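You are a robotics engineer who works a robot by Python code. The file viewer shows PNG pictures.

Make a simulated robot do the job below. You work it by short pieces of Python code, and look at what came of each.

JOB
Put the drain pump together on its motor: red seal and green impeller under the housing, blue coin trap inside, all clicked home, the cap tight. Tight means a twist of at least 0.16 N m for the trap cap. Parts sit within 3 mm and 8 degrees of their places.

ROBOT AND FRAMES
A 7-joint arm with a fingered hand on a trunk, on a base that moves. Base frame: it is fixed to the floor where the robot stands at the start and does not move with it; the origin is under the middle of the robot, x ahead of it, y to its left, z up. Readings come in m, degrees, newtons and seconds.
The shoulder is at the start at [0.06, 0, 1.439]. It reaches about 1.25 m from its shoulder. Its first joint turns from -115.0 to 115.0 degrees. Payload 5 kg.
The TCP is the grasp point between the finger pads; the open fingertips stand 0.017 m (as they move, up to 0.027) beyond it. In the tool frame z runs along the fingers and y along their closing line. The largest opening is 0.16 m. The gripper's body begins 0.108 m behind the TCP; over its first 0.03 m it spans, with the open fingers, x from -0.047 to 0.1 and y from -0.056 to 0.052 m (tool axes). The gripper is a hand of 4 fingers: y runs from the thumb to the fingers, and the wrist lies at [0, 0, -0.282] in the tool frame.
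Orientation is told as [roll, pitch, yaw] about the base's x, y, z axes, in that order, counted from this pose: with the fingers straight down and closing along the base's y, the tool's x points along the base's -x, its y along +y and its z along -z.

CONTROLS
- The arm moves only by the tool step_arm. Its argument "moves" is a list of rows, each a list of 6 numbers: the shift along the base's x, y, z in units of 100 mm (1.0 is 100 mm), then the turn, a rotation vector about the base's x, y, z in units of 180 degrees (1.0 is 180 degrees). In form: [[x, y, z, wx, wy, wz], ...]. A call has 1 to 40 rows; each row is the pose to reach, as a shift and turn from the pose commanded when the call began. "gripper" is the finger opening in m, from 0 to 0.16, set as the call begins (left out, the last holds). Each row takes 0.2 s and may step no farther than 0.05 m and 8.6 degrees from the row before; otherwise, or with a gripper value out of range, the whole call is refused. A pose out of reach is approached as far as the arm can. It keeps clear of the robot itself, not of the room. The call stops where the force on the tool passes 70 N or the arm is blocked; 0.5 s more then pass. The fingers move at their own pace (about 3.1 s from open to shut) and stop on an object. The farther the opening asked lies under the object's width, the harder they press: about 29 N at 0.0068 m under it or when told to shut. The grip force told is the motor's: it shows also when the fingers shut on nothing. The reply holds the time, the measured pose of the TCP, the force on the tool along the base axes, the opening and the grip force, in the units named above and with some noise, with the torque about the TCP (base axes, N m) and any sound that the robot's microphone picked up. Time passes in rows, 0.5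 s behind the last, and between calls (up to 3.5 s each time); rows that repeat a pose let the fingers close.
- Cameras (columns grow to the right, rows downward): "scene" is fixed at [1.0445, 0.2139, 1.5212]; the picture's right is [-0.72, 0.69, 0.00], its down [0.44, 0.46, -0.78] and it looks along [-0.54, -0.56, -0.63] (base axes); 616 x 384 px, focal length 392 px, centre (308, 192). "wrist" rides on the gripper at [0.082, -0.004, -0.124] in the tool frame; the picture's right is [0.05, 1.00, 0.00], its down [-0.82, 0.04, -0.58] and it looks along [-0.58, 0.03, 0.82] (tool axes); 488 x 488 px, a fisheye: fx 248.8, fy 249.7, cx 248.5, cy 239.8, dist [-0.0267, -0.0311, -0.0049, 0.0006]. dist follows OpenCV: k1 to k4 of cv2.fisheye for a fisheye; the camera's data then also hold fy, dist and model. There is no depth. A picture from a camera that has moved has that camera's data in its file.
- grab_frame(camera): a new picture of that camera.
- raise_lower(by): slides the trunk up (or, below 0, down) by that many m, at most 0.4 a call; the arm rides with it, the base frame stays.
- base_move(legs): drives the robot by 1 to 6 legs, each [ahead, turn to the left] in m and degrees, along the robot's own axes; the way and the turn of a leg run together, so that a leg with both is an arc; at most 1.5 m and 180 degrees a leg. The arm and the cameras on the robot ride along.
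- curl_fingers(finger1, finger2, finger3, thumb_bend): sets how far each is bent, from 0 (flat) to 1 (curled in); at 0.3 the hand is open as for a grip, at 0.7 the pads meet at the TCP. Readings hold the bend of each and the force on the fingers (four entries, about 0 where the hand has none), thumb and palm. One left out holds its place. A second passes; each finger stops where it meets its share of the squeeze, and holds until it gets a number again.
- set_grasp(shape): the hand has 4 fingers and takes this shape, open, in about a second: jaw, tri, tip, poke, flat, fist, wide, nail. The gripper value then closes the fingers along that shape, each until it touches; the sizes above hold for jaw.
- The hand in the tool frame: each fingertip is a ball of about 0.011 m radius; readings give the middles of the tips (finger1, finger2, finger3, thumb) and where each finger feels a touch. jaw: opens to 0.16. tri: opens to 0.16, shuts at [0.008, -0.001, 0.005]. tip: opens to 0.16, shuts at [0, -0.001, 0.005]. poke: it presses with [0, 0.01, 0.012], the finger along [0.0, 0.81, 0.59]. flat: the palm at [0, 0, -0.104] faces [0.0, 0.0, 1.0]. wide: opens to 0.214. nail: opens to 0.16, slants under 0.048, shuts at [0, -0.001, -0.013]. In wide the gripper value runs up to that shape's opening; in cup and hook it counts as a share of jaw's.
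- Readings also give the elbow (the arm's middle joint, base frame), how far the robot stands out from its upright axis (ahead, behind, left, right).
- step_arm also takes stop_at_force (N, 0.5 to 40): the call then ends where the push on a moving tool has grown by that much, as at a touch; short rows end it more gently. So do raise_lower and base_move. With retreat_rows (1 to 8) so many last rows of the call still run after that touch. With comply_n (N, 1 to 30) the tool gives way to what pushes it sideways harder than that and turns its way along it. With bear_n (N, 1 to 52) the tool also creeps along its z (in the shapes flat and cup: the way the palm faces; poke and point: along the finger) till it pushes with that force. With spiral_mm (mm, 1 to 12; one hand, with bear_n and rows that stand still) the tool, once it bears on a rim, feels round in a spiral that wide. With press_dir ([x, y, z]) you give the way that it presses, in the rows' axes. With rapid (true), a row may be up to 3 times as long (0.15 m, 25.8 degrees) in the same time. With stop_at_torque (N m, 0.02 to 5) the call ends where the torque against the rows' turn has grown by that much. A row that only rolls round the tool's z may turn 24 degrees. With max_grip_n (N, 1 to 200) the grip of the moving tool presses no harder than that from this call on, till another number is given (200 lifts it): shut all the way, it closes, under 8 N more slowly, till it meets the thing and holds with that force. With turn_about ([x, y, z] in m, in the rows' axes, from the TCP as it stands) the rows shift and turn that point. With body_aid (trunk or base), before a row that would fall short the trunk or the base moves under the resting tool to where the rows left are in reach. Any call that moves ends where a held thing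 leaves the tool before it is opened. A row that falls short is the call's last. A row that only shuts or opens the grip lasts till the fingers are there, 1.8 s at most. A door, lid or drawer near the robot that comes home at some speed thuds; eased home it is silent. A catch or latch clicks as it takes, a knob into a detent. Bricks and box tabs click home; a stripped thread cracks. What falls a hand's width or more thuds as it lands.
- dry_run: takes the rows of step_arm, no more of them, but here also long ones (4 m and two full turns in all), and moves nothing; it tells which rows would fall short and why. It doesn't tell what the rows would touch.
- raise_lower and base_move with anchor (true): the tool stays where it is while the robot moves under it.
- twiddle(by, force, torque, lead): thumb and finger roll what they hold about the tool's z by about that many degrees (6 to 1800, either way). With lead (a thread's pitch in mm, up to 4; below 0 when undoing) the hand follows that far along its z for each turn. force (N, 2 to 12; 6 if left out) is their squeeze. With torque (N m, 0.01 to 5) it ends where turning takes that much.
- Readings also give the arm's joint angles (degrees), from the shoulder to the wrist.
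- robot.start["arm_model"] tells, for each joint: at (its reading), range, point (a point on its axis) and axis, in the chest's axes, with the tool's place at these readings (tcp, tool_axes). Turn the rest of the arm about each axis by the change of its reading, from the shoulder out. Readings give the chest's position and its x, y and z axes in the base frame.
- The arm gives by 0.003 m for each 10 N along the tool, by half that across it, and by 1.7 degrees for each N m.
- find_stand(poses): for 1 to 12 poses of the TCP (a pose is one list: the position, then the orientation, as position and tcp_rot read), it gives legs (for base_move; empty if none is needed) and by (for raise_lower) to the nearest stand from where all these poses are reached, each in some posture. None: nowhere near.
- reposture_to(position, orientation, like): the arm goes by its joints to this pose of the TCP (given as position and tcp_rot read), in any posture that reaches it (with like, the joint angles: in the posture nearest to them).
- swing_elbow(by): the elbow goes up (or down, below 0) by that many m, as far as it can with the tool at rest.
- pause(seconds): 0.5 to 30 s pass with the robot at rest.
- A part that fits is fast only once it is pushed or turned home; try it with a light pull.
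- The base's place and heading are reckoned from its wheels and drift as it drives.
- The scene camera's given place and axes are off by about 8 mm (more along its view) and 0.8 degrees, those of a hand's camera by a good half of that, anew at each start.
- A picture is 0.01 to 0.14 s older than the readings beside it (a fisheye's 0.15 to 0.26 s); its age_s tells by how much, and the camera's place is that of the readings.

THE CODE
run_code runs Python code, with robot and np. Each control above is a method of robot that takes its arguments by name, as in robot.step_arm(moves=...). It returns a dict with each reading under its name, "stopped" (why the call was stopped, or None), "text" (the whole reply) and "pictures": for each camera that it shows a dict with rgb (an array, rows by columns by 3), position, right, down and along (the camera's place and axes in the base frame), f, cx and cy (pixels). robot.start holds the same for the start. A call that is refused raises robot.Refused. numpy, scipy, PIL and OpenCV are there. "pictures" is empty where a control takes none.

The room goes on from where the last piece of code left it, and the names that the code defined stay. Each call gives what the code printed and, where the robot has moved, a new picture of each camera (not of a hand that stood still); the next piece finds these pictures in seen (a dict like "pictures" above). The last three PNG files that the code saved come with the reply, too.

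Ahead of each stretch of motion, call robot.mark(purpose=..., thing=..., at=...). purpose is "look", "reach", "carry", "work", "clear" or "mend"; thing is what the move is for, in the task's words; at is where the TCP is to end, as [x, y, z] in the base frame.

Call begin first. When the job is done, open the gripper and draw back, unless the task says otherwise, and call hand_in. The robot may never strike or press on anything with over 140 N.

Request:
begin()

```text
The code runs in /workdir/runs/start0.
t: 0.0
position: [0.1871, -0.5374, 1.1468]
tcp_rot: [0.0, 0.1, 0.1]
ft_force: [-0.6, -0.1, 0.7]
moment: [-0.01, 0.01, -0.01]
finger_gap: 0.1601
grasp_force: 0.1
shape: jaw
bend: [0.3, 0.3, 0.3, 0.3]
finger forces: [0.0, 0.0, 0.1, 0.0, 0.0, 0.0]
fingertips: [[0.0304, 0.0897, 0.0072], [-0.0004, 0.0903, 0.0063], [-0.0309, 0.0904, 0.0063], [0.0005, -0.0918, 0.004]]
joint angles: [36.5, 47.3, -50.6, 120.5, 58.5, 41.8, 143.4]
elbow: [0.3495, -0.2562, 1.7594]
trunk travel left (down, up): [-0.794, 0.196]
robot x, y, heading: [0.0042, 0.0022, 0.1]
stands out: [0.442, 0.31, 0.35, 0.646]
chest position: [0.0004, 0.0002, 1.4384]
chest axes: [[1.0, 0.0, 0.0], [0.0, 1.0, 0.0001], [0.0, -0.0001, 1.0]]
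at 0 s; pictures: scene, wrist
```

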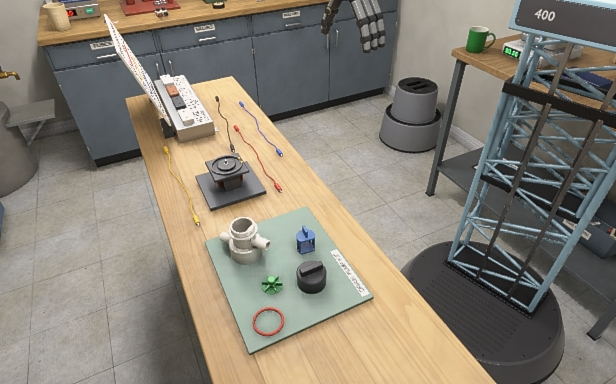

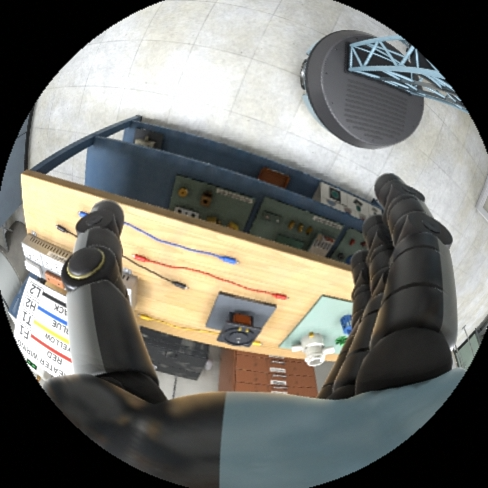

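```python
import numpy as np, cv2
from PIL import Image
print(robot.start.keys())
for k,v in robot.start.items():
    if k not in('pictures','text'): print(k,v)
p=robot.start['pictures']
for c in p:
    print(c,{k:v for k,v in p[c].items() if k!='rgb'})
def crop(pic,x0,y0,x1,y1,s,name):
    im=Image.fromarray(pic['rgb']).crop((x0,y0,x1,y1)).resize(((x1-x0)*s,(y1-y0)*s),Image.LANCZOS)
    im.save(name)
crop(p['scene'],190,195,390,360,6,'a.png')
crop(p['scene'],170,130,290,220,8,'b.png')
crop(p['wrist'],190,270,380,390,6,'c.png')
```

```text
dict_keys(['stopped', 'text', 't', 'position', 'tcp_rot', 'ft_force', 'moment', 'finger_gap', 'grasp_force', 'shape', 'bend', 'finger forces', 'fingertips', 'joint angles', 'elbow', 'trunk travel left (down, up)', 'robot x, y, heading', 'stands out', 'chest position', 'chest axes', 'pictures', 'arm_model'])
stopped None
t 0.0
position [0.1871, -0.5374, 1.1468]
tcp_rot [0.0, 0.1, 0.1]
ft_force [-0.6, -0.1, 0.7]
moment [-0.01, 0.01, -0.01]
finger_gap 0.1601
grasp_force 0.1
shape jaw
bend [0.3, 0.3, 0.3, 0.3]
finger forces [0.0, 0.0, 0.1, 0.0, 0.0, 0.0]
fingertips [[0.0304, 0.0897, 0.0072], [-0.0004, 0.0903, 0.0063], [-0.0309, 0.0904, 0.0063], [0.0005, -0.0918, 0.004]]
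joint angles [36.5, 47.3, -50.6, 120.5, 58.5, 41.8, 143.4]
elbow [0.3495, -0.2562, 1.7594]
trunk travel left (down, up) [-0.794, 0.196]
robot x, y, heading [0.0042, 0.0022, 0.1]
stands out [0.442, 0.31, 0.35, 0.646]
chest position [0.0004, 0.0002, 1.4384]
chest axes [[1.0, 0.0, 0.0], [0.0, 1.0, 0.0001], [0.0, -0.0001, 1.0]]
arm_model {'at': [36.46, 47.26, -50.61, 120.48, 58.49, 41.77, 143.4], 'range': [[-112.0, 112.0], [-18.0, 155.0], [-147.0, 147.0], [2.0, 147.0], [-164.0, 164.0], [-115.0, 115.0], [-172.0, 172.0]], 'point': [[0.0599, 0.0002, -0.0999], [0.0599, 0.0002, 0.0001], [0.1484, -0.0651, 0.1017], [0.3499, -0.2556, 0.3188], [0.3109, -0.3699, 0.2239], [0.1866, -0.5376, -0.0098], [0.1866, -0.5376, -0.0798]], 'axis': [[0.0, -0.0001, -1.0], [0.5943, 0.8042, -0.0001], [0.5907, -0.4364, 0.6787], [0.799, 0.1986, -0.5676], [-0.3969, -0.535, -0.7458], [0.8027, -0.5963, 0.0006], [0.0005, -0.0003, -1.0]], 'slides': [False, False, False, False, False, False, False], 'tcp': [0.1867, -0.5376, -0.2916], 'tool_axes': [[-1.0, 0.0001, -0.0005], [0.0001, 1.0, -0.0003], [0.0005, -0.0003, -1.0]]}
scene {'position': array([1.0445, 0.2139, 1.5212]), 'right': array([-0.724 ,  0.6898,  0.    ]), 'down': array([ 0.4351,  0.4567, -0.776 ]), 'along': array([-0.5353, -0.5618, -0.6308]), 'f': 392.5, 'cx': 308.0, 'cy': 192.0, 'age_s': 0.09}
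wrist {'position': array([ 0.1055, -0.5418,  1.2702]), 'right': array([-5.350e-02,  9.986e-01, -5.000e-04]), 'down': array([0.8152, 0.0439, 0.5776]), 'along': array([ 0.5768,  0.0305, -0.8164]), 'f': 248.8, 'cx': 248.5, 'cy': 239.8, 'fy': 249.7, 'dist': array([-0.0267, -0.0311, -0.0049,  0.0006]), 'model': 'fisheye', 'age_s': 0.196}
at 0 s; pictures: a.png, b.png, c.png
```

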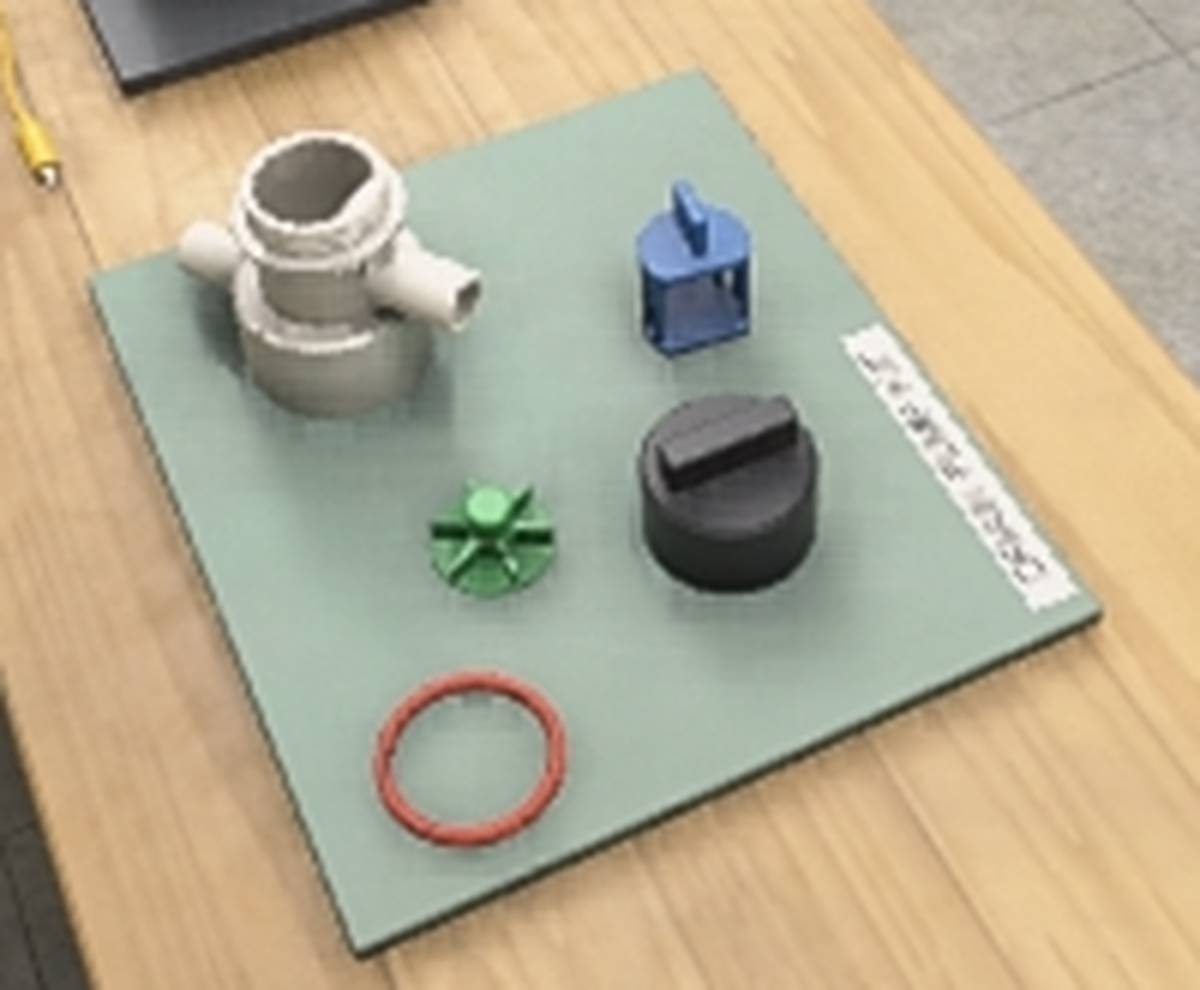

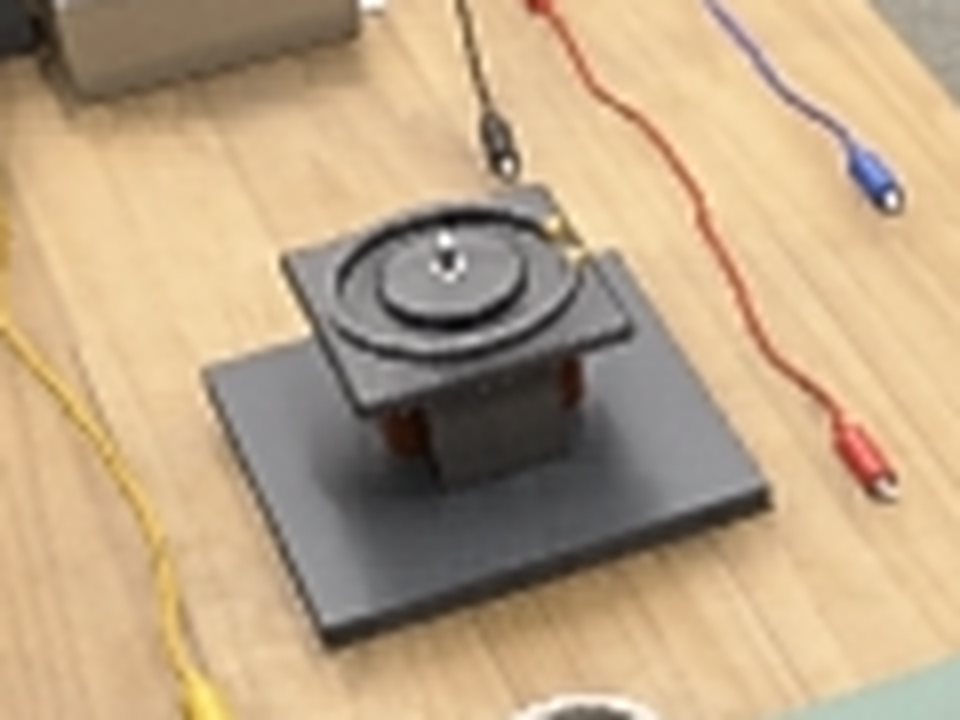

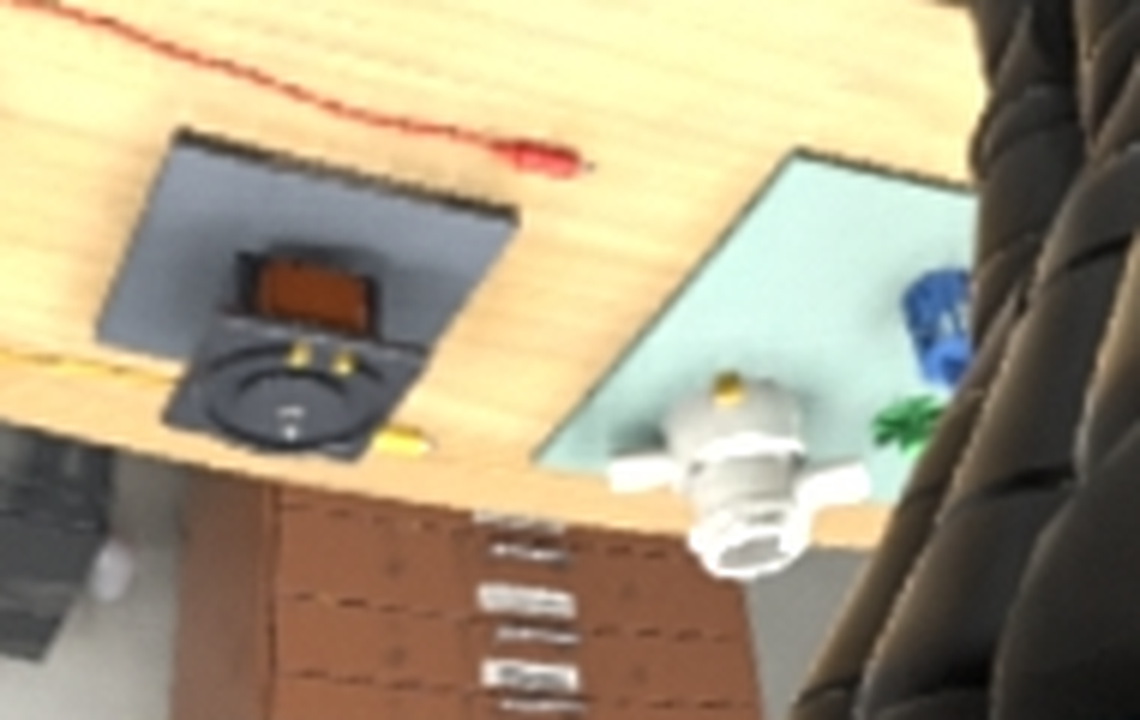

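```python
from scipy.spatial.transform import Rotation as Rot
def ray(pic,u,v):
    if pic.get('model')=='fisheye':
        K=np.array([[pic['f'],0,pic['cx']],[0,pic['fy'],pic['cy']],[0,0,1.]])
        xd=(u-pic['cx'])/pic['f']; yd=(v-pic['cy'])/pic['fy']; rd=np.hypot(xd,yd); k=pic['dist']
        th=rd
        for i in range(30):
            f=th*(1+k[0]*th**2+k[1]*th**4+k[2]*th**6+k[3]*th**8)-rd
            df=1+3*k[0]*th**2+5*k[1]*th**4+7*k[2]*th**6+9*k[3]*th**8
            th-=f/df
        s=np.sin(th)/max(rd,1e-9)
        c=np.array([xd*s,yd*s,np.cos(th)])
    else:
        c=np.array([(u-pic['cx'])/pic['f'],(v-pic['cy'])/pic['f'],1.])
    d=c[0]*np.array(pic['right'])+c[1]*np.array(pic['down'])+c[2]*np.array(pic['along'])
    return np.array(pic['position']),d/np.linalg.norm(d)
def proj(pic,P):
    P=np.atleast_2d(P)-np.array(pic['position'])
    x=P@np.array(pic['right']);y=P@np.array(pic['down']);z=P@np.array(pic['along'])
    if pic.get('model')=='fisheye':
        r=np.hypot(x,y);th=np.arctan2(r,z);k=pic['dist']
        td=th*(1+k[0]*th**2+k[1]*th**4+k[2]*th**6+k[3]*th**8)
        return np.stack([pic['cx']+pic['f']*td*x/np.maximum(r,1e-12),pic['cy']+pic['fy']*td*y/np.maximum(r,1e-12)],1)
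    return np.stack([pic['cx']+pic['f']*x/z,pic['cy']+pic['f']*y/z],1)
def onz(pic,u,v,z):
    o,d=ray(pic,u,v); return o+d*(z-o[2])/d[2]
def tri(*rays):
    A=np.zeros((3,3));b=np.zeros(3)
    for o,d in rays:
        M=np.eye(3)-np.outer(d,d);A+=M;b+=M@o
    P=np.linalg.solve(A,b)
    return P,[float(np.linalg.norm((np.eye(3)-np.outer(d,d))@(P-o))) for o,d in rays]
np.set_printoptions(precision=4,suppress=True)
S0=p['scene'];W0=p['wrist']
def a(x,y):return (190+x/6-.5,195+y/6-.5)
def b(x,y):return (170+x/8-.5,130+y/8-.5)
def c(x,y):return (190+x/6-.5,270+y/6-.5)
pairs={'mat near':(a(698,68),c(797,152)),'mat far':(a(92,278),c(535,458)),
'plate near+y':(b(772,490),c(518,215)),'plate far -y':(b(203,372),c(97,335)),
'flange far+y':(b(360,405),c(358,462)),'flange far-y':(b(283,257),c(165,418)),
'shaft':(b(447,240),c(290,432)),'post1':(b(553,224),c(300,355)),'post2':(b(577,256),c(344,364)),
'housing top':(a(315,182),c(750,548)),'redplug':(b(880,480),c(575,162)),'imp':(a(490,503),c(915,437))}
for k,(s,w) in pairs.items():
    print(k,*tri(ray(S0,*s),ray(W0,*w)))
def avg(cam,n=8):
    fs=[robot.grab_frame(camera=cam)['pictures'][cam] for i in range(n)]
    o=dict(fs[-1]); o['rgb']=np.mean([f['rgb'].astype(float) for f in fs],0).round().astype(np.uint8)
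    for k in('position','right','down','along'): o[k]=np.mean([f[k] for f in fs],0)
    return o
SA=avg('scene',12)
crop(SA,205,205,325,285,10,'a.png')
crop(SA,245,250,345,345,10,'b.png')
crop(SA,200,145,260,200,16,'c.png')
```

```text
mat near [ 0.538  -0.3327  0.8725] [0.005136563727667252, 0.005136563727667239]
mat far [ 0.7848 -0.4074  0.869 ] [0.004796985412698028, 0.004796985412698071]
plate near+y [ 0.5737 -0.4459  0.8758] [0.004558532607549956, 0.0045585326075500195]
plate far -y [ 0.674  -0.6277  0.8767] [0.0022836151158569687, 0.0022836151158570584]
flange far+y [ 0.6807 -0.507   0.9335] [0.003413365548930355, 0.003413365548930564]
flange far-y [ 0.6538 -0.5914  0.9327] [0.0017029428919343756, 0.0017029428919341822]
shaft [ 0.6243 -0.5375  0.9532] [0.003115793832832106, 0.0031157938328322653]
post1 [ 0.5854 -0.5352  0.9418] [0.002436694749496865, 0.0024366947494969186]
post2 [ 0.5902 -0.5172  0.9411] [0.0036273250495310193, 0.0036273250495311026]
housing top [ 0.7379 -0.3145  0.9532] [0.0053312725677640066, 0.0053312725677640655]
redplug [ 0.5431 -0.4269  0.8736] [0.004156466150923992, 0.004156466150924175]
imp [ 0.7529 -0.2063  0.8879] [0.004674411057366217, 0.004674411057366353]
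at 0 s; pictures: a.png, b.png, c.png
```

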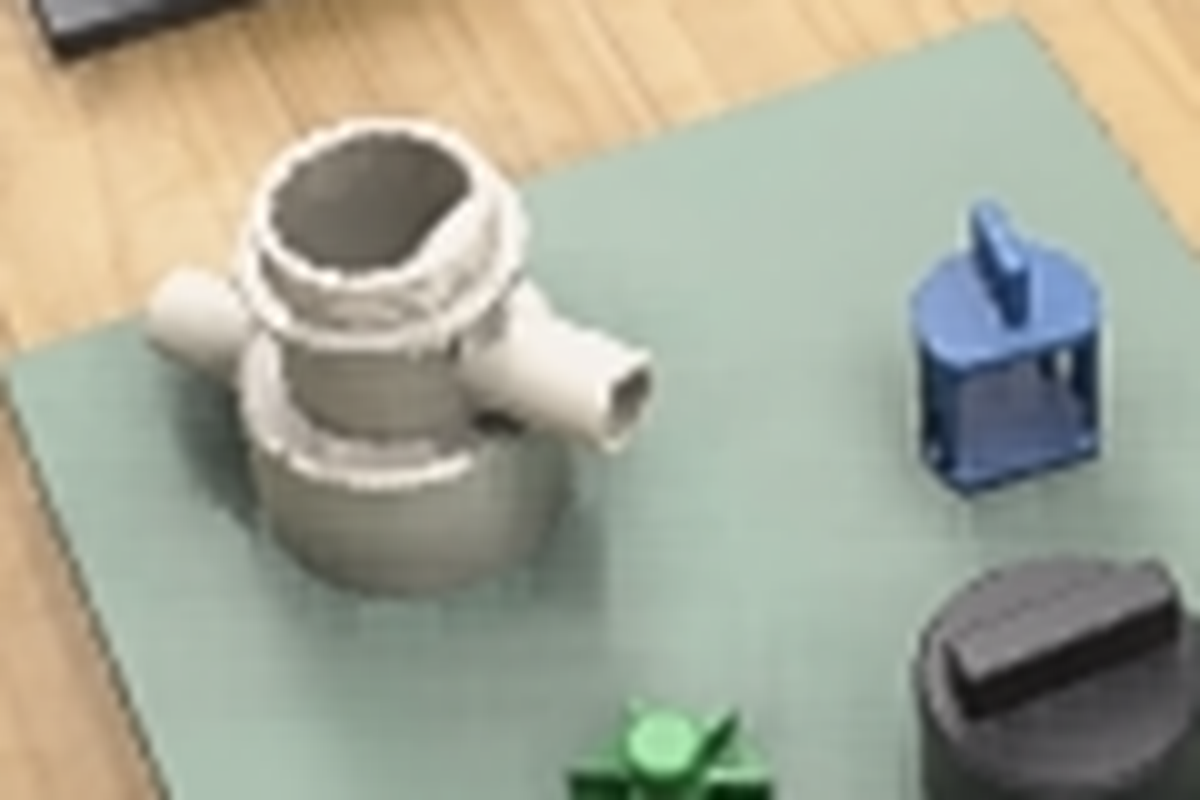

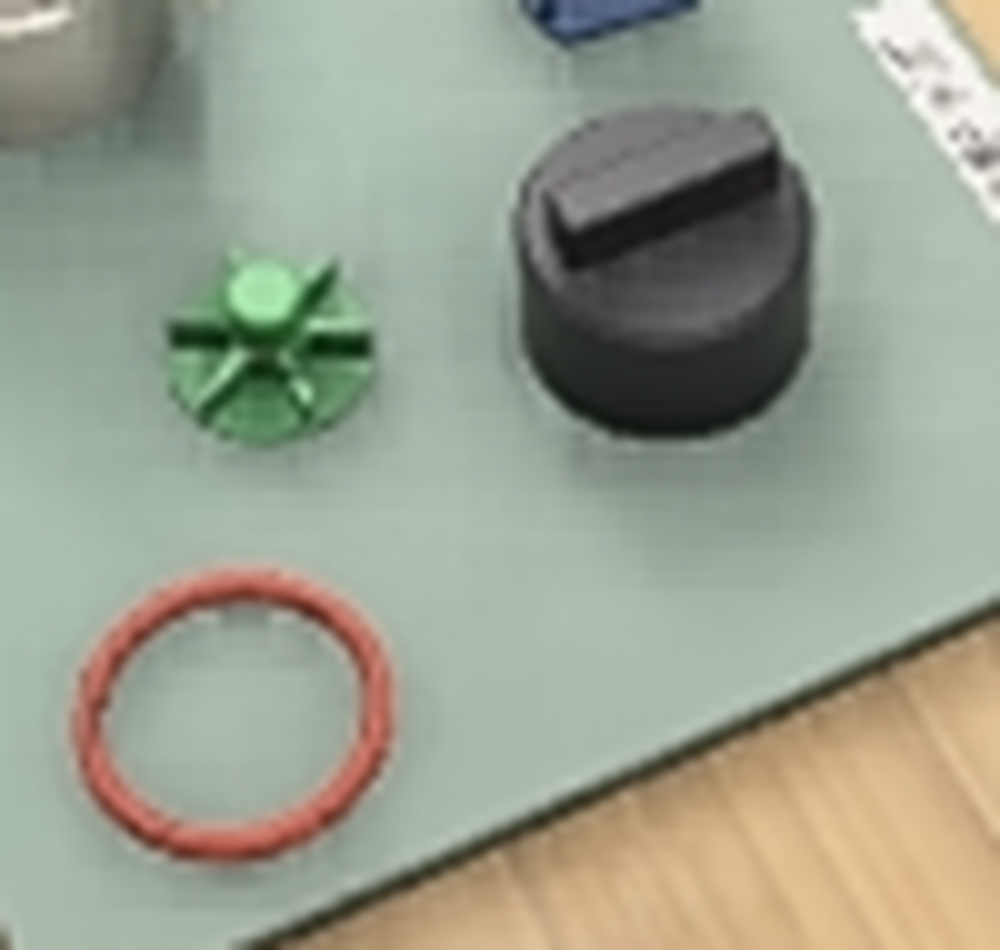

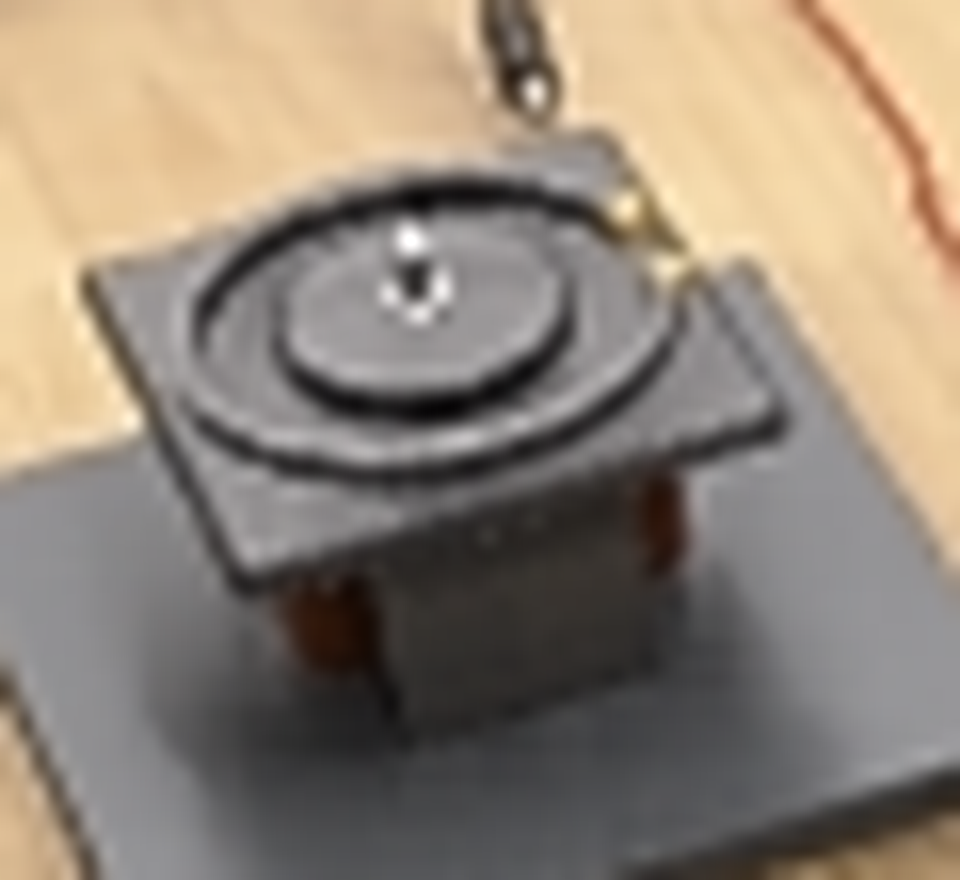

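```python
def A(x,y):return (205+x/10-.5,205+y/10-.5)
def B(x,y):return (245+x/10-.5,250+y/10-.5)
def C(x,y):return (200+x/16-.5,145+y/16-.5)
def fitc(P):
    P=np.array(P);M=np.c_[2*P[:,:2],np.ones(len(P))];s=np.linalg.lstsq(M,(P[:,:2]**2).sum(1),rcond=None)[0]
    r=np.sqrt(s[2]+s[0]**2+s[1]**2);return s[:2],r,np.std(np.hypot(*(P[:,:2]-s[:2]).T))
zm=0.87
print('seal mid',fitc([onz(SA,*B(*q),zm+.003) for q in[(240,585),(380,700),(228,843),(88,725),(135,625),(335,615),(345,795),(125,812)]]))
print('seal out',fitc([onz(SA,*B(*q),zm+.003) for q in[(240,567),(398,700),(228,863),(72,725)]]))
print('imp',fitc([onz(SA,*B(*q),zm+.002) for q in[(165,350),(265,442),(380,355),(200,418),(340,418)]]))
for z in(.885,.89,.895,.9):print('imp hub',z,fitc([onz(SA,*B(*q),z) for q in[(232,293),(264,262),(297,290),(264,322)]]))
print('cap bottom',fitc([onz(SA,*B(*q),zm) for q in[(523,330),(580,412),(660,438),(750,415),(805,345)]]))
for z in(.895,.9,.905):print('cap top',z,fitc([onz(SA,*B(*q),z) for q in[(518,230),(660,108),(813,225),(660,347),(560,310),(770,310)]]))
for z in (.915,.92):print('cap bar',[onz(SA,*B(*q),z) for q in[(545,192),(572,232),(778,148),(752,112)]])
print('housing bottom',fitc([onz(SA,*A(*q),zm) for q in[(262,500),(320,572),(410,597),(500,570),(555,500)]]))
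for z in(.945,.95,.955):print('housing top',z,fitc([onz(SA,*A(*q),z) for q in[(255,210),(370,120),(490,185),(370,285),(290,262),(300,145)]]))
print('trap bottom',[onz(SA,*A(*q),zm) for q in[(965,495),(1098,455),(925,455)]])
for z in(.905,.91,.915):print('trap top',z,fitc([onz(SA,*A(*q),z) for q in[(912,315),(1050,243),(1102,290),(945,262),(950,368)]]),[onz(SA,*A(*q),z) for q in[(960,370),(1100,325)]])
print('trap tab',[onz(SA,*A(*q),.93) for q in[(985,207),(1018,265)]])
print('boss',fitc([onz(SA,*C(*q),.938) for q in[(283,325),(420,392),(565,295),(430,228),(330,380),(520,365)]]))
print('ring in',fitc([onz(SA,*C(*q),.937) for q in[(192,330),(420,175),(300,205),(560,190),(400,440),(680,310)]]))
print('flange',[onz(SA,*C(*q),.933) for q in[(85,270),(243,572),(783,405),(600,130)]])
```

```text
seal mid (array([ 0.8111, -0.1395]), np.float64(0.027356969804504933), np.float64(0.00025453099482372464))
seal out (array([ 0.8107, -0.1396]), np.float64(0.030767928746628898), np.float64(0.00044881206589349166))
imp (array([ 0.7526, -0.1989]), np.float64(0.021837157176028854), np.float64(0.00032191051943908816))
imp hub 0.885 (array([ 0.7504, -0.2033]), np.float64(0.007083128229250977), np.float64(0.0005134376306319673))
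imp hub 0.89 (array([ 0.7527, -0.2   ]), np.float64(0.007027460764402354), np.float64(0.0005094024401994205))
imp hub 0.895 (array([ 0.755 , -0.1968]), np.float64(0.006971793299419338), np.float64(0.000505367249766939))
imp hub 0.9 (array([ 0.7573, -0.1935]), np.float64(0.00691612583457208), np.float64(0.000501332059334447))
cap bottom (array([ 0.6882, -0.151 ]), np.float64(0.029241546374382112), np.float64(0.00018561452049361543))
cap top 0.895 (array([ 0.6854, -0.1542]), np.float64(0.030177443525303695), np.float64(0.0003505890296711016))
cap top 0.9 (array([ 0.6882, -0.1513]), np.float64(0.02993648661435947), np.float64(0.0003477896921617011))
cap top 0.905 (array([ 0.6911, -0.1483]), np.float64(0.02969552970343828), np.float64(0.00034499035465237197))
cap bar [array([ 0.7085, -0.1645,  0.915 ]), array([ 0.7115, -0.1535,  0.915 ]), array([ 0.6672, -0.1407,  0.915 ]), array([ 0.6644, -0.1509,  0.915 ])]
cap bar [array([ 0.7113, -0.1613,  0.92  ]), array([ 0.7142, -0.1504,  0.92  ]), array([ 0.6703, -0.1377,  0.92  ]), array([ 0.6675, -0.1479,  0.92  ])]
housing bottom (array([ 0.7378, -0.3068]), np.float64(0.03259685509434104), np.float64(0.0008630049694812131))
housing top 0.945 (array([ 0.7315, -0.3169]), np.float64(0.024764736821459982), np.float64(0.0004844185004094951))
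housing top 0.95 (array([ 0.7343, -0.3123]), np.float64(0.02454983976468625), np.float64(0.00048021493827473234))
housing top 0.955 (array([ 0.737 , -0.3077]), np.float64(0.02433494270792831), np.float64(0.00047601137613999066))
trap bottom [array([ 0.6524, -0.22  ,  0.87  ]), array([ 0.6229, -0.2082,  0.87  ]), array([ 0.6508, -0.2348,  0.87  ])]
trap top 0.905 (array([ 0.6295, -0.2292]), np.float64(0.021567309440942917), np.float64(0.0006133333912168158)) [array([ 0.6499, -0.2236,  0.905 ]), array([ 0.6187, -0.2125,  0.905 ])]
trap top 0.91 (array([ 0.6329, -0.2257]), np.float64(0.021392306930074916), np.float64(0.0006083566515931412)) [array([ 0.6531, -0.2201,  0.91  ]), array([ 0.6221, -0.209 ,  0.91  ])]
trap top 0.915 (array([ 0.6363, -0.2221]), np.float64(0.021217304419185914), np.float64(0.0006033799119695813)) [array([ 0.6563, -0.2165,  0.915 ]), array([ 0.6256, -0.2055,  0.915 ])]
trap tab [array([ 0.6292, -0.2377,  0.93  ]), array([ 0.6362, -0.2199,  0.93  ])]
boss (array([ 0.6232, -0.535 ]), np.float64(0.02297026573261367), np.float64(0.0003953617357394041))
ring in (array([ 0.6205, -0.5365]), np.float64(0.03831983797832315), np.float64(0.0011804000215861201))
flange [array([ 0.6537, -0.5894,  0.933 ]), array([ 0.6803, -0.502 ,  0.933 ]), array([ 0.5935, -0.4799,  0.933 ]), array([ 0.568 , -0.5652,  0.933 ])]
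at 0 s; pictures: none, as the robot has not moved
```

```python
R0=np.diag([-1.,1,-1])
def Rof(rpy): return Rot.from_euler('xyz',rpy,degrees=True).as_matrix()@R0
def rpyof(R): return Rot.from_matrix(R@R0.T).as_euler('xyz',degrees=True)
last=robot.start
LOG=[]
def rd(r):
    global last
    last=r; return r
def show(r=None,keys=('t','position','tcp_rot','ft_force','moment','finger_gap','grasp_force','finger forces','fingertips','stopped')):
    r=r or last
    print(r['text'])
def pose(): return np.array(last['position']),Rof(last['tcp_rot'])
from scipy.interpolate import CubicSpline
def rows_to(P,rpy=None,via=(),step=0.035,astep=6.5,n=None,hold=0,ease=True):
    p0,Rc=pose()
    pts=np.array([p0,*via,P],float)
    d=np.r_[0,np.cumsum(np.linalg.norm(np.diff(pts,axis=0),axis=1))]
    w=np.zeros(3) if rpy is None else Rot.from_matrix(Rof(rpy)@Rc.T).as_rotvec(degrees=True)
    if len(pts)>2:
        cs=CubicSpline(d,pts,bc_type='natural'); dense=cs(np.linspace(0,d[-1],400))
    else: dense=np.linspace(pts[0],pts[-1],400)
    s=np.r_[0,np.cumsum(np.linalg.norm(np.diff(dense,axis=0),axis=1))]; L=s[-1]
    k=1.35 if ease else 1.
    if n is None: n=max(1,int(np.ceil(max(L/step,np.linalg.norm(w)/astep)*k)))
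    t=np.arange(1,n+1)/n
    u=0.3*t+0.7*(3*t**2-2*t**3) if ease else t
    Q=np.stack([np.interp(u*L,s,dense[:,i]) for i in range(3)],1) if L>1e-9 else np.tile(p0,(n,1))
    rows=[[*((q-p0)*10),*(w*ui/180)] for q,ui in zip(Q,u)]
    rows+= [rows[-1]]*hold
    return [[float(x) for x in r] for r in rows]
def go(P,rpy=None,via=(),step=0.04,astep=7,n=None,hold=0,ease=True,quiet=False,**kw):
    r=rd(robot.step_arm(moves=rows_to(P,rpy,via,step,astep,n,hold,ease),**kw))
    if not quiet: print(r['text'])
    return r
for P,o in [((0.811,-0.14,0.885),(0,0,-16)),((0.623,-0.535,0.95),(0,0,-16)),((0.688,-0.151,0.9),(0,0,-16)),((0.623,-0.535,1.05),(0,0,60)),((0.623,-0.535,1.05),(0,0,-120))]:
    print(P,o,robot.dry_run(moves=rows_to(P,o,n=6))['text'])
g=robot.grab_frame(camera='wrist');print(g.keys());print(g['text'])
```

```text
(0.811, -0.14, 0.885) (0, 0, -16) would fall short: row 3, 4, 5, 6 (row 3: joint 7 at its end (1 is at the shoulder); short by 0.013 m and 0.0 degrees; another posture of the arm reaches the last pose; with body_aid the robot looks for a place from which the rows are in reach)
fingertips at the last pose, as now bent (base frame): [[0.807, -0.046, 0.878], [0.836, -0.054, 0.878], [0.864, -0.062, 0.878], [0.785, -0.229, 0.881]]
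(0.623, -0.535, 0.95) (0, 0, -16) would fall short: row 4, 5, 6 (row 4: joint 7 at its end (1 is at the shoulder); short by 0.043 m and 2.0 degrees; another posture of the arm reaches the last pose; with body_aid the robot looks for a place from which the rows are in reach)
fingertips at the last pose, as now bent (base frame): [[0.619, -0.441, 0.943], [0.648, -0.449, 0.943], [0.676, -0.457, 0.943], [0.597, -0.624, 0.946]]
(0.688, -0.151, 0.9) (0, 0, -16) would fall short: row 4, 5, 6 (row 4: joint 7 at its end (1 is at the shoulder); short by 0.09 m and 2.0 degrees; another posture of the arm reaches the last pose; with body_aid the robot looks for a place from which the rows are in reach)
fingertips at the last pose, as now bent (base frame): [[0.684, -0.057, 0.893], [0.713, -0.065, 0.893], [0.741, -0.073, 0.893], [0.662, -0.24, 0.896]]
(0.623, -0.535, 1.05) (0, 0, 60) every row is in reach
fingertips at the last pose, as now bent (base frame): [[0.53, -0.516, 1.043], [0.545, -0.49, 1.043], [0.56, -0.464, 1.043], [0.702, -0.582, 1.046]]
(0.623, -0.535, 1.05) (0, 0, -120) would fall short: row 2, 3, 4, 5, 6 (row 2: joint 7 at its end (1 is at the shoulder); short by 0.015 m and 4.0 degrees; another posture of the arm reaches the last pose; with body_aid the robot looks for a place from which the rows are in reach)
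fingertips at the last pose, as now bent (base frame): [[0.716, -0.555, 1.043], [0.7, -0.581, 1.043], [0.685, -0.607, 1.043], [0.543, -0.489, 1.046]]
dict_keys(['stopped', 'text', 'taken', 'pictures'])
taken
at 0 s; pictures: scene, wrist
```

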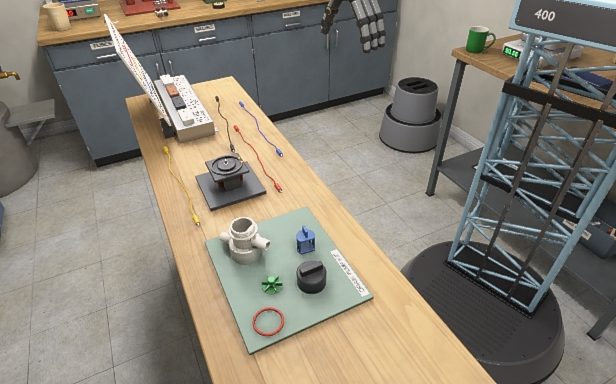

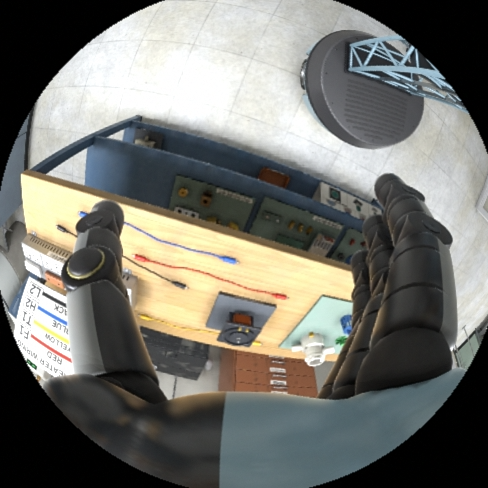

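```python
def rows_yaw(P,yaw,n=10):
    p0,Rc=pose(); y0=last['tcp_rot'][2]
    return [[*map(float,(np.array(P)-p0)*10*t),0,0,float((yaw-y0)/180*t)] for t in np.arange(1,n+1)/n]
for name,P in [('seal',(0.811,-0.14,0.885)),('imp',(0.753,-0.2,0.89)),('hous',(0.737,-0.308,0.94)),('trap',(0.633,-0.226,0.92)),('cap',(0.688,-0.151,0.9)),('motor',(0.623,-0.535,0.95)),('motorhi',(0.623,-0.535,1.05))]:
    out=[]
    for y in(0,10,20,30,40,74,164,254,300,344):
        try:
            t=robot.dry_run(moves=rows_yaw(P,y))['text']
            out.append((y,'ok' if t.startswith('every') else t[18:75]))
        except Exception as e: out.append((y,str(e)[:50]))
    print(name,out)
```

```text
seal [(0, 'row 6, 7, 8, 9, 10 (row 6: joint 7 at its end (1 is at th'), (10, 'row 7, 8, 9, 10 (row 7: joint 7 at its end (1 is at the s'), (20, 'row 8, 9, 10 (row 8: joint 7 at its end (1 is at the shou'), (30, 'row 9, 10 (row 9: joint 7 at its end (1 is at the shoulde'), (40, 'row 10 (row 10: joint 7 at its end (1 is at the shoulder)'), (74, 'ok'), (164, 'ok'), (254, 'ok'), (300, 'ok'), (344, 'ok')]
imp [(0, 'row 7, 8, 9, 10 (row 7: joint 7 at its end (1 is at the s'), (10, 'row 8, 9, 10 (row 8: joint 7 at its end (1 is at the shou'), (20, 'row 9, 10 (row 9: joint 7 at its end (1 is at the shoulde'), (30, 'row 10 (row 10: joint 7 at its end (1 is at the shoulder)'), (40, 'ok'), (74, 'ok'), (164, 'ok'), (254, 'ok'), (300, 'ok'), (344, 'ok')]
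hous [(0, 'row 7, 8, 9, 10 (row 7: joint 7 at its end (1 is at the s'), (10, 'row 8, 9, 10 (row 8: joint 7 at its end (1 is at the shou'), (20, 'row 9, 10 (row 9: joint 7 at its end (1 is at the shoulde'), (30, 'ok'), (40, 'ok'), (74, 'ok'), (164, 'ok'), (254, 'ok'), (300, 'ok'), (344, 'ok')]
trap [(0, 'row 9, 10 (row 9: joint 7 at its end (1 is at the shoulde'), (10, 'row 10 (row 10: joint 7 at its end (1 is at the shoulder)'), (20, 'ok'), (30, 'ok'), (40, 'ok'), (74, 'ok'), (164, 'ok'), (254, 'ok'), (300, 'ok'), (344, 'ok')]
cap [(0, 'row 8, 9, 10 (row 8: joint 7 at its end (1 is at the shou'), (10, 'row 8, 9, 10 (row 8: joint 7 at its end (1 is at the shou'), (20, 'row 10 (row 10: joint 7 at its end (1 is at the shoulder)'), (30, 'ok'), (40, 'ok'), (74, 'ok'), (164, 'ok'), (254, 'ok'), (300, 'ok'), (344, 'ok')]
motor [(0, 'row 9, 10 (row 9: joint 7 at its end (1 is at the shoulde'), (10, 'row 10 (row 10: joint 7 at its end (1 is at the shoulder)'), (20, 'ok'), (30, 'ok'), (40, 'ok'), (74, 'ok'), (164, 'ok'), (254, 'ok'), (300, 'ok'), (344, 'ok')]
motorhi [(0, 'row 9, 10 (row 9: joint 7 at its end (1 is at the shoulde'), (10, 'ok'), (20, 'ok'), (30, 'ok'), (40, 'ok'), (74, 'ok'), (164, 'ok'), (254, 'ok'), (300, 'ok'), (344, 'ok')]
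at 0 s; pictures: scene, wrist
```

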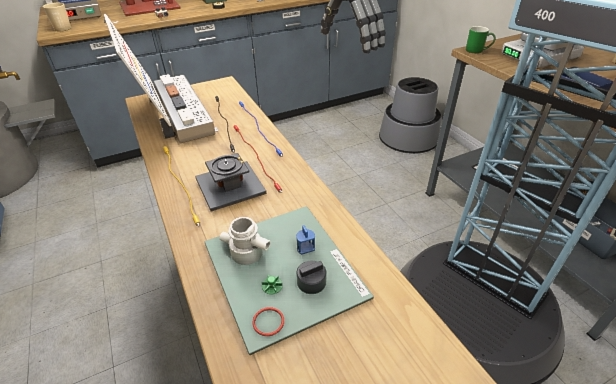

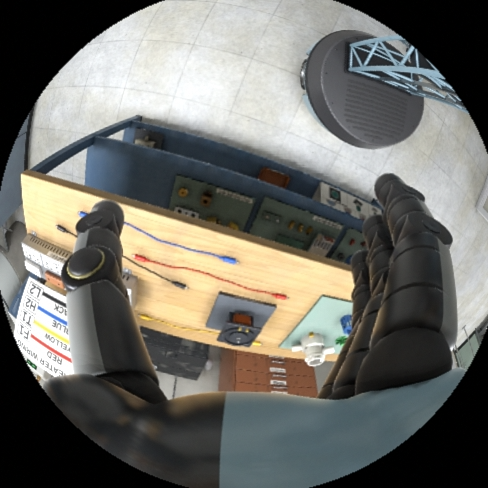

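```python
DB={}
def snap(name,n=6,cam='wrist'):
    o=avg(cam,n); o['tcp'],o['R']=pose(); o['tips']=np.array(last['fingertips']); DB[name]=o; return o
snap('w0')
robot.mark(purpose='reach',thing='red seal',at=[0.811,-0.14,0.885])
r=rd(robot.set_grasp(shape='nail'));print(r['text'])
go((0.575,-0.485,1.06),(0,0,50),gripper=0.08)
w=snap('w1')
Image.fromarray(w['rgb']).resize((1220,1220),Image.LANCZOS).save('a.png')
```

```text
t: 0.9
position: [0.1871, -0.5374, 1.1468]
tcp_rot: [0.0, 0.1, 0.1]
ft_force: [-0.9, 0.9, -0.2]
moment: [0.01, 0.02, 0.02]
finger_gap: 0.1601
grasp_force: 0.0
shape: nail
bend: [0.03, 0.3, 0.03, 0.25]
finger forces: [0.0, 0.0, 0.0, 0.0, 0.0, 0.1]
fingertips: [[0.0304, 0.1214, -0.012], [-0.0004, 0.0903, 0.0063], [-0.0289, 0.1221, -0.0117], [0.0, -0.0931, 0.0029]]
joint angles: [36.5, 47.3, -50.6, 120.5, 58.5, 41.8, 143.4]
elbow: [0.3495, -0.2562, 1.7594]
trunk travel left (down, up): [-0.794, 0.196]
robot x, y, heading: [0.0042, 0.0022, 0.1]
stands out: [0.442, 0.31, 0.35, 0.646]
chest position: [0.0004, 0.0002, 1.4384]
chest axes: [[1.0, 0.0, -0.0001], [0.0, 1.0, 0.0002], [0.0001, -0.0002, 1.0]]
t: 4.2
position: [0.5739, -0.4853, 1.0603]
tcp_rot: [0.1, 0.0, 49.9]
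ft_force: [-0.2, 0.9, -0.8]
moment: [-0.05, 0.03, -0.01]
finger_gap: 0.0805
grasp_force: 0.0
shape: nail
bend: [0.01, 0.5, 0.01, 0.49]
finger forces: [0.1, 0.1, 0.0, 0.0, 0.0, 0.1]
fingertips: [[0.0294, 0.1244, -0.0148], [-0.0005, 0.0504, 0.0078], [-0.0303, 0.126, -0.0148], [0.0001, -0.0532, 0.0041]]
joint angles: [17.8, 60.0, -37.2, 94.7, 49.7, 43.4, 140.9]
elbow: [0.48, -0.1627, 1.6596]
joints allow a turn about the tool's z of: [40.0, -360.0]
trunk travel left (down, up): [-0.794, 0.196]
robot x, y, heading: [0.0042, 0.0022, 0.1]
stands out: [0.656, 0.31, 0.35, 0.577]
chest position: [0.0005, 0.0005, 1.4384]
chest axes: [[1.0, 0.0, -0.0001], [0.0, 1.0, -0.0001], [0.0001, 0.0001, 1.0]]
at 4 s; pictures: scene, wrist, a.png
```

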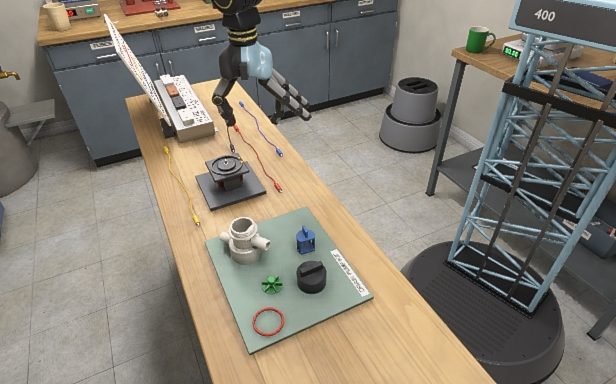

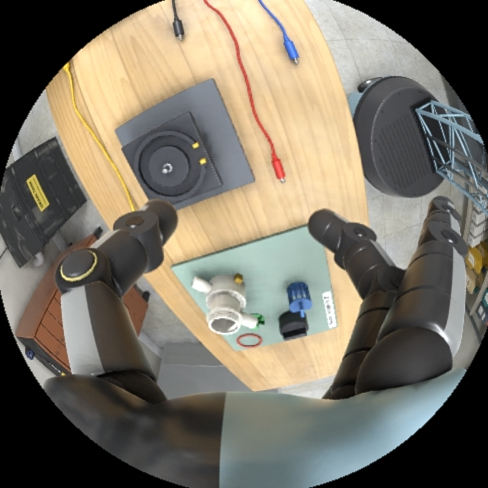

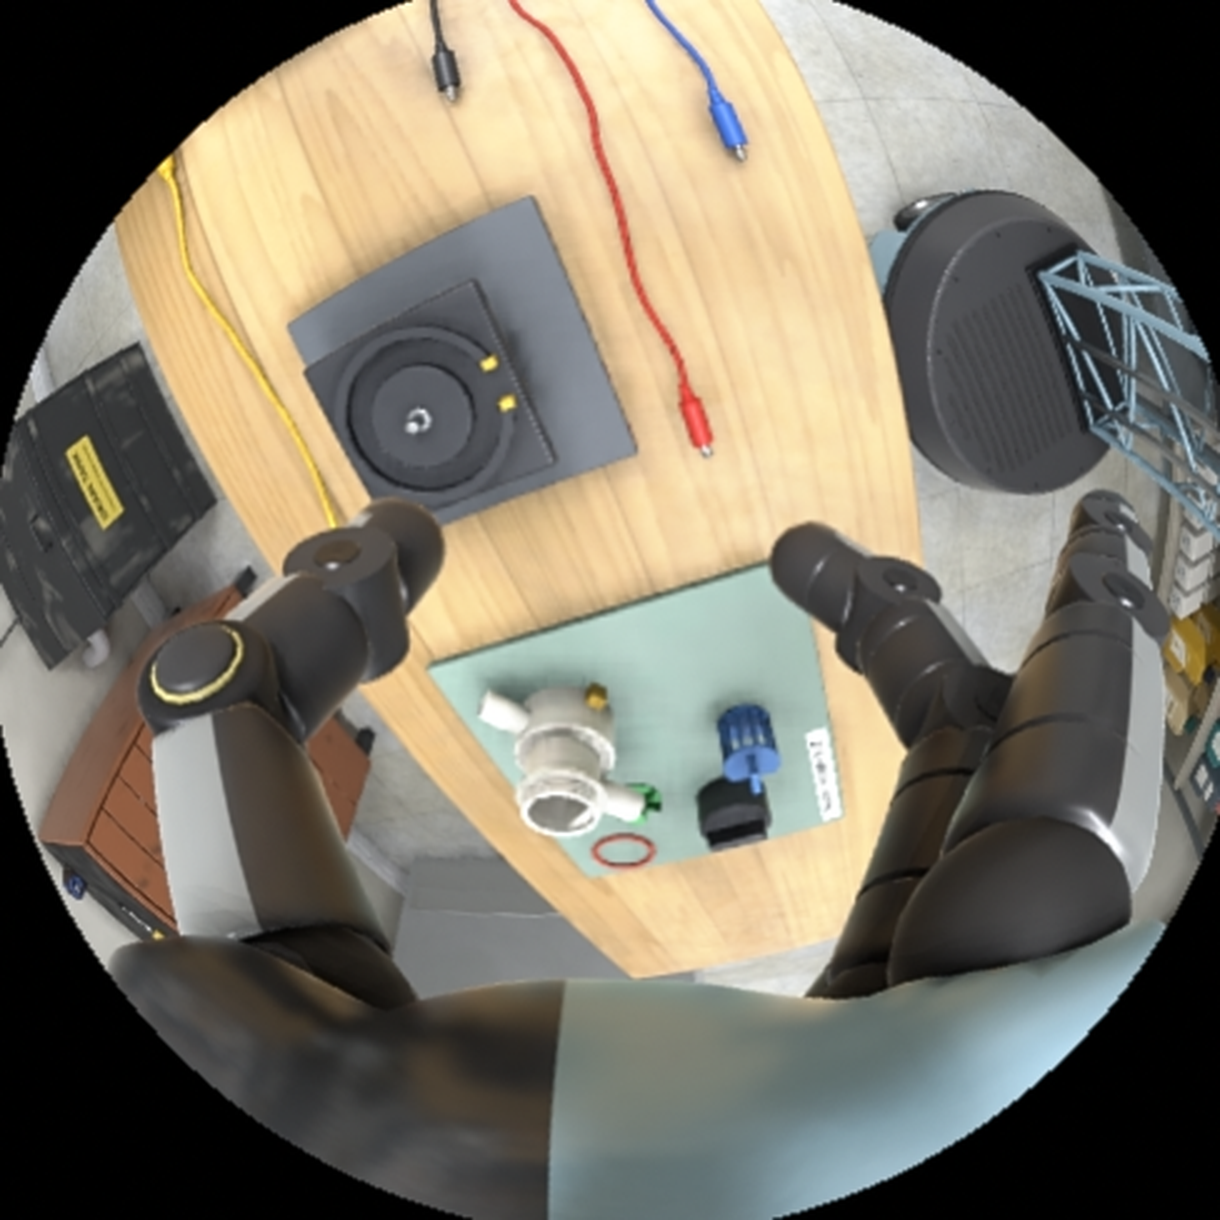

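```python
crop(DB['w1'],105,70,265,220,7,'a.png')
crop(DB['w1'],165,215,345,360,6,'b.png')
go((0.715,-0.285,1.04),(0,0,105),gripper=0.08)
w=snap('w2')
Image.fromarray(w['rgb']).resize((1220,1220),Image.LANCZOS).save('c.png')
```

```text
t: 6.9
position: [0.7148, -0.2843, 1.0402]
tcp_rot: [0.2, -0.1, 104.9]
ft_force: [0.2, -0.6, 0.9]
moment: [-0.04, 0.0, 0.03]
finger_gap: 0.0806
grasp_force: 0.0
shape: nail
bend: [0.01, 0.5, 0.01, 0.49]
finger forces: [0.0, 0.0, 0.0, 0.0, 0.0, 0.0]
fingertips: [[0.0294, 0.1244, -0.0148], [-0.0005, 0.0504, 0.0078], [-0.0303, 0.126, -0.0148], [0.0001, -0.0532, 0.0041]]
joint angles: [5.4, 58.6, -26.1, 92.8, 37.7, 37.8, 114.0]
elbow: [0.5011, -0.0632, 1.6665]
joints allow a turn about the tool's z of: [70.0, -360.0]
trunk travel left (down, up): [-0.794, 0.196]
robot x, y, heading: [0.0042, 0.0022, 0.1]
stands out: [0.81, 0.31, 0.35, 0.389]
chest position: [0.0006, 0.0007, 1.4384]
chest axes: [[1.0, 0.0, -0.0002], [0.0, 1.0, -0.0002], [0.0002, 0.0002, 1.0]]
at 7 s; pictures: scene, wrist, a.png, b.png, c.png
```

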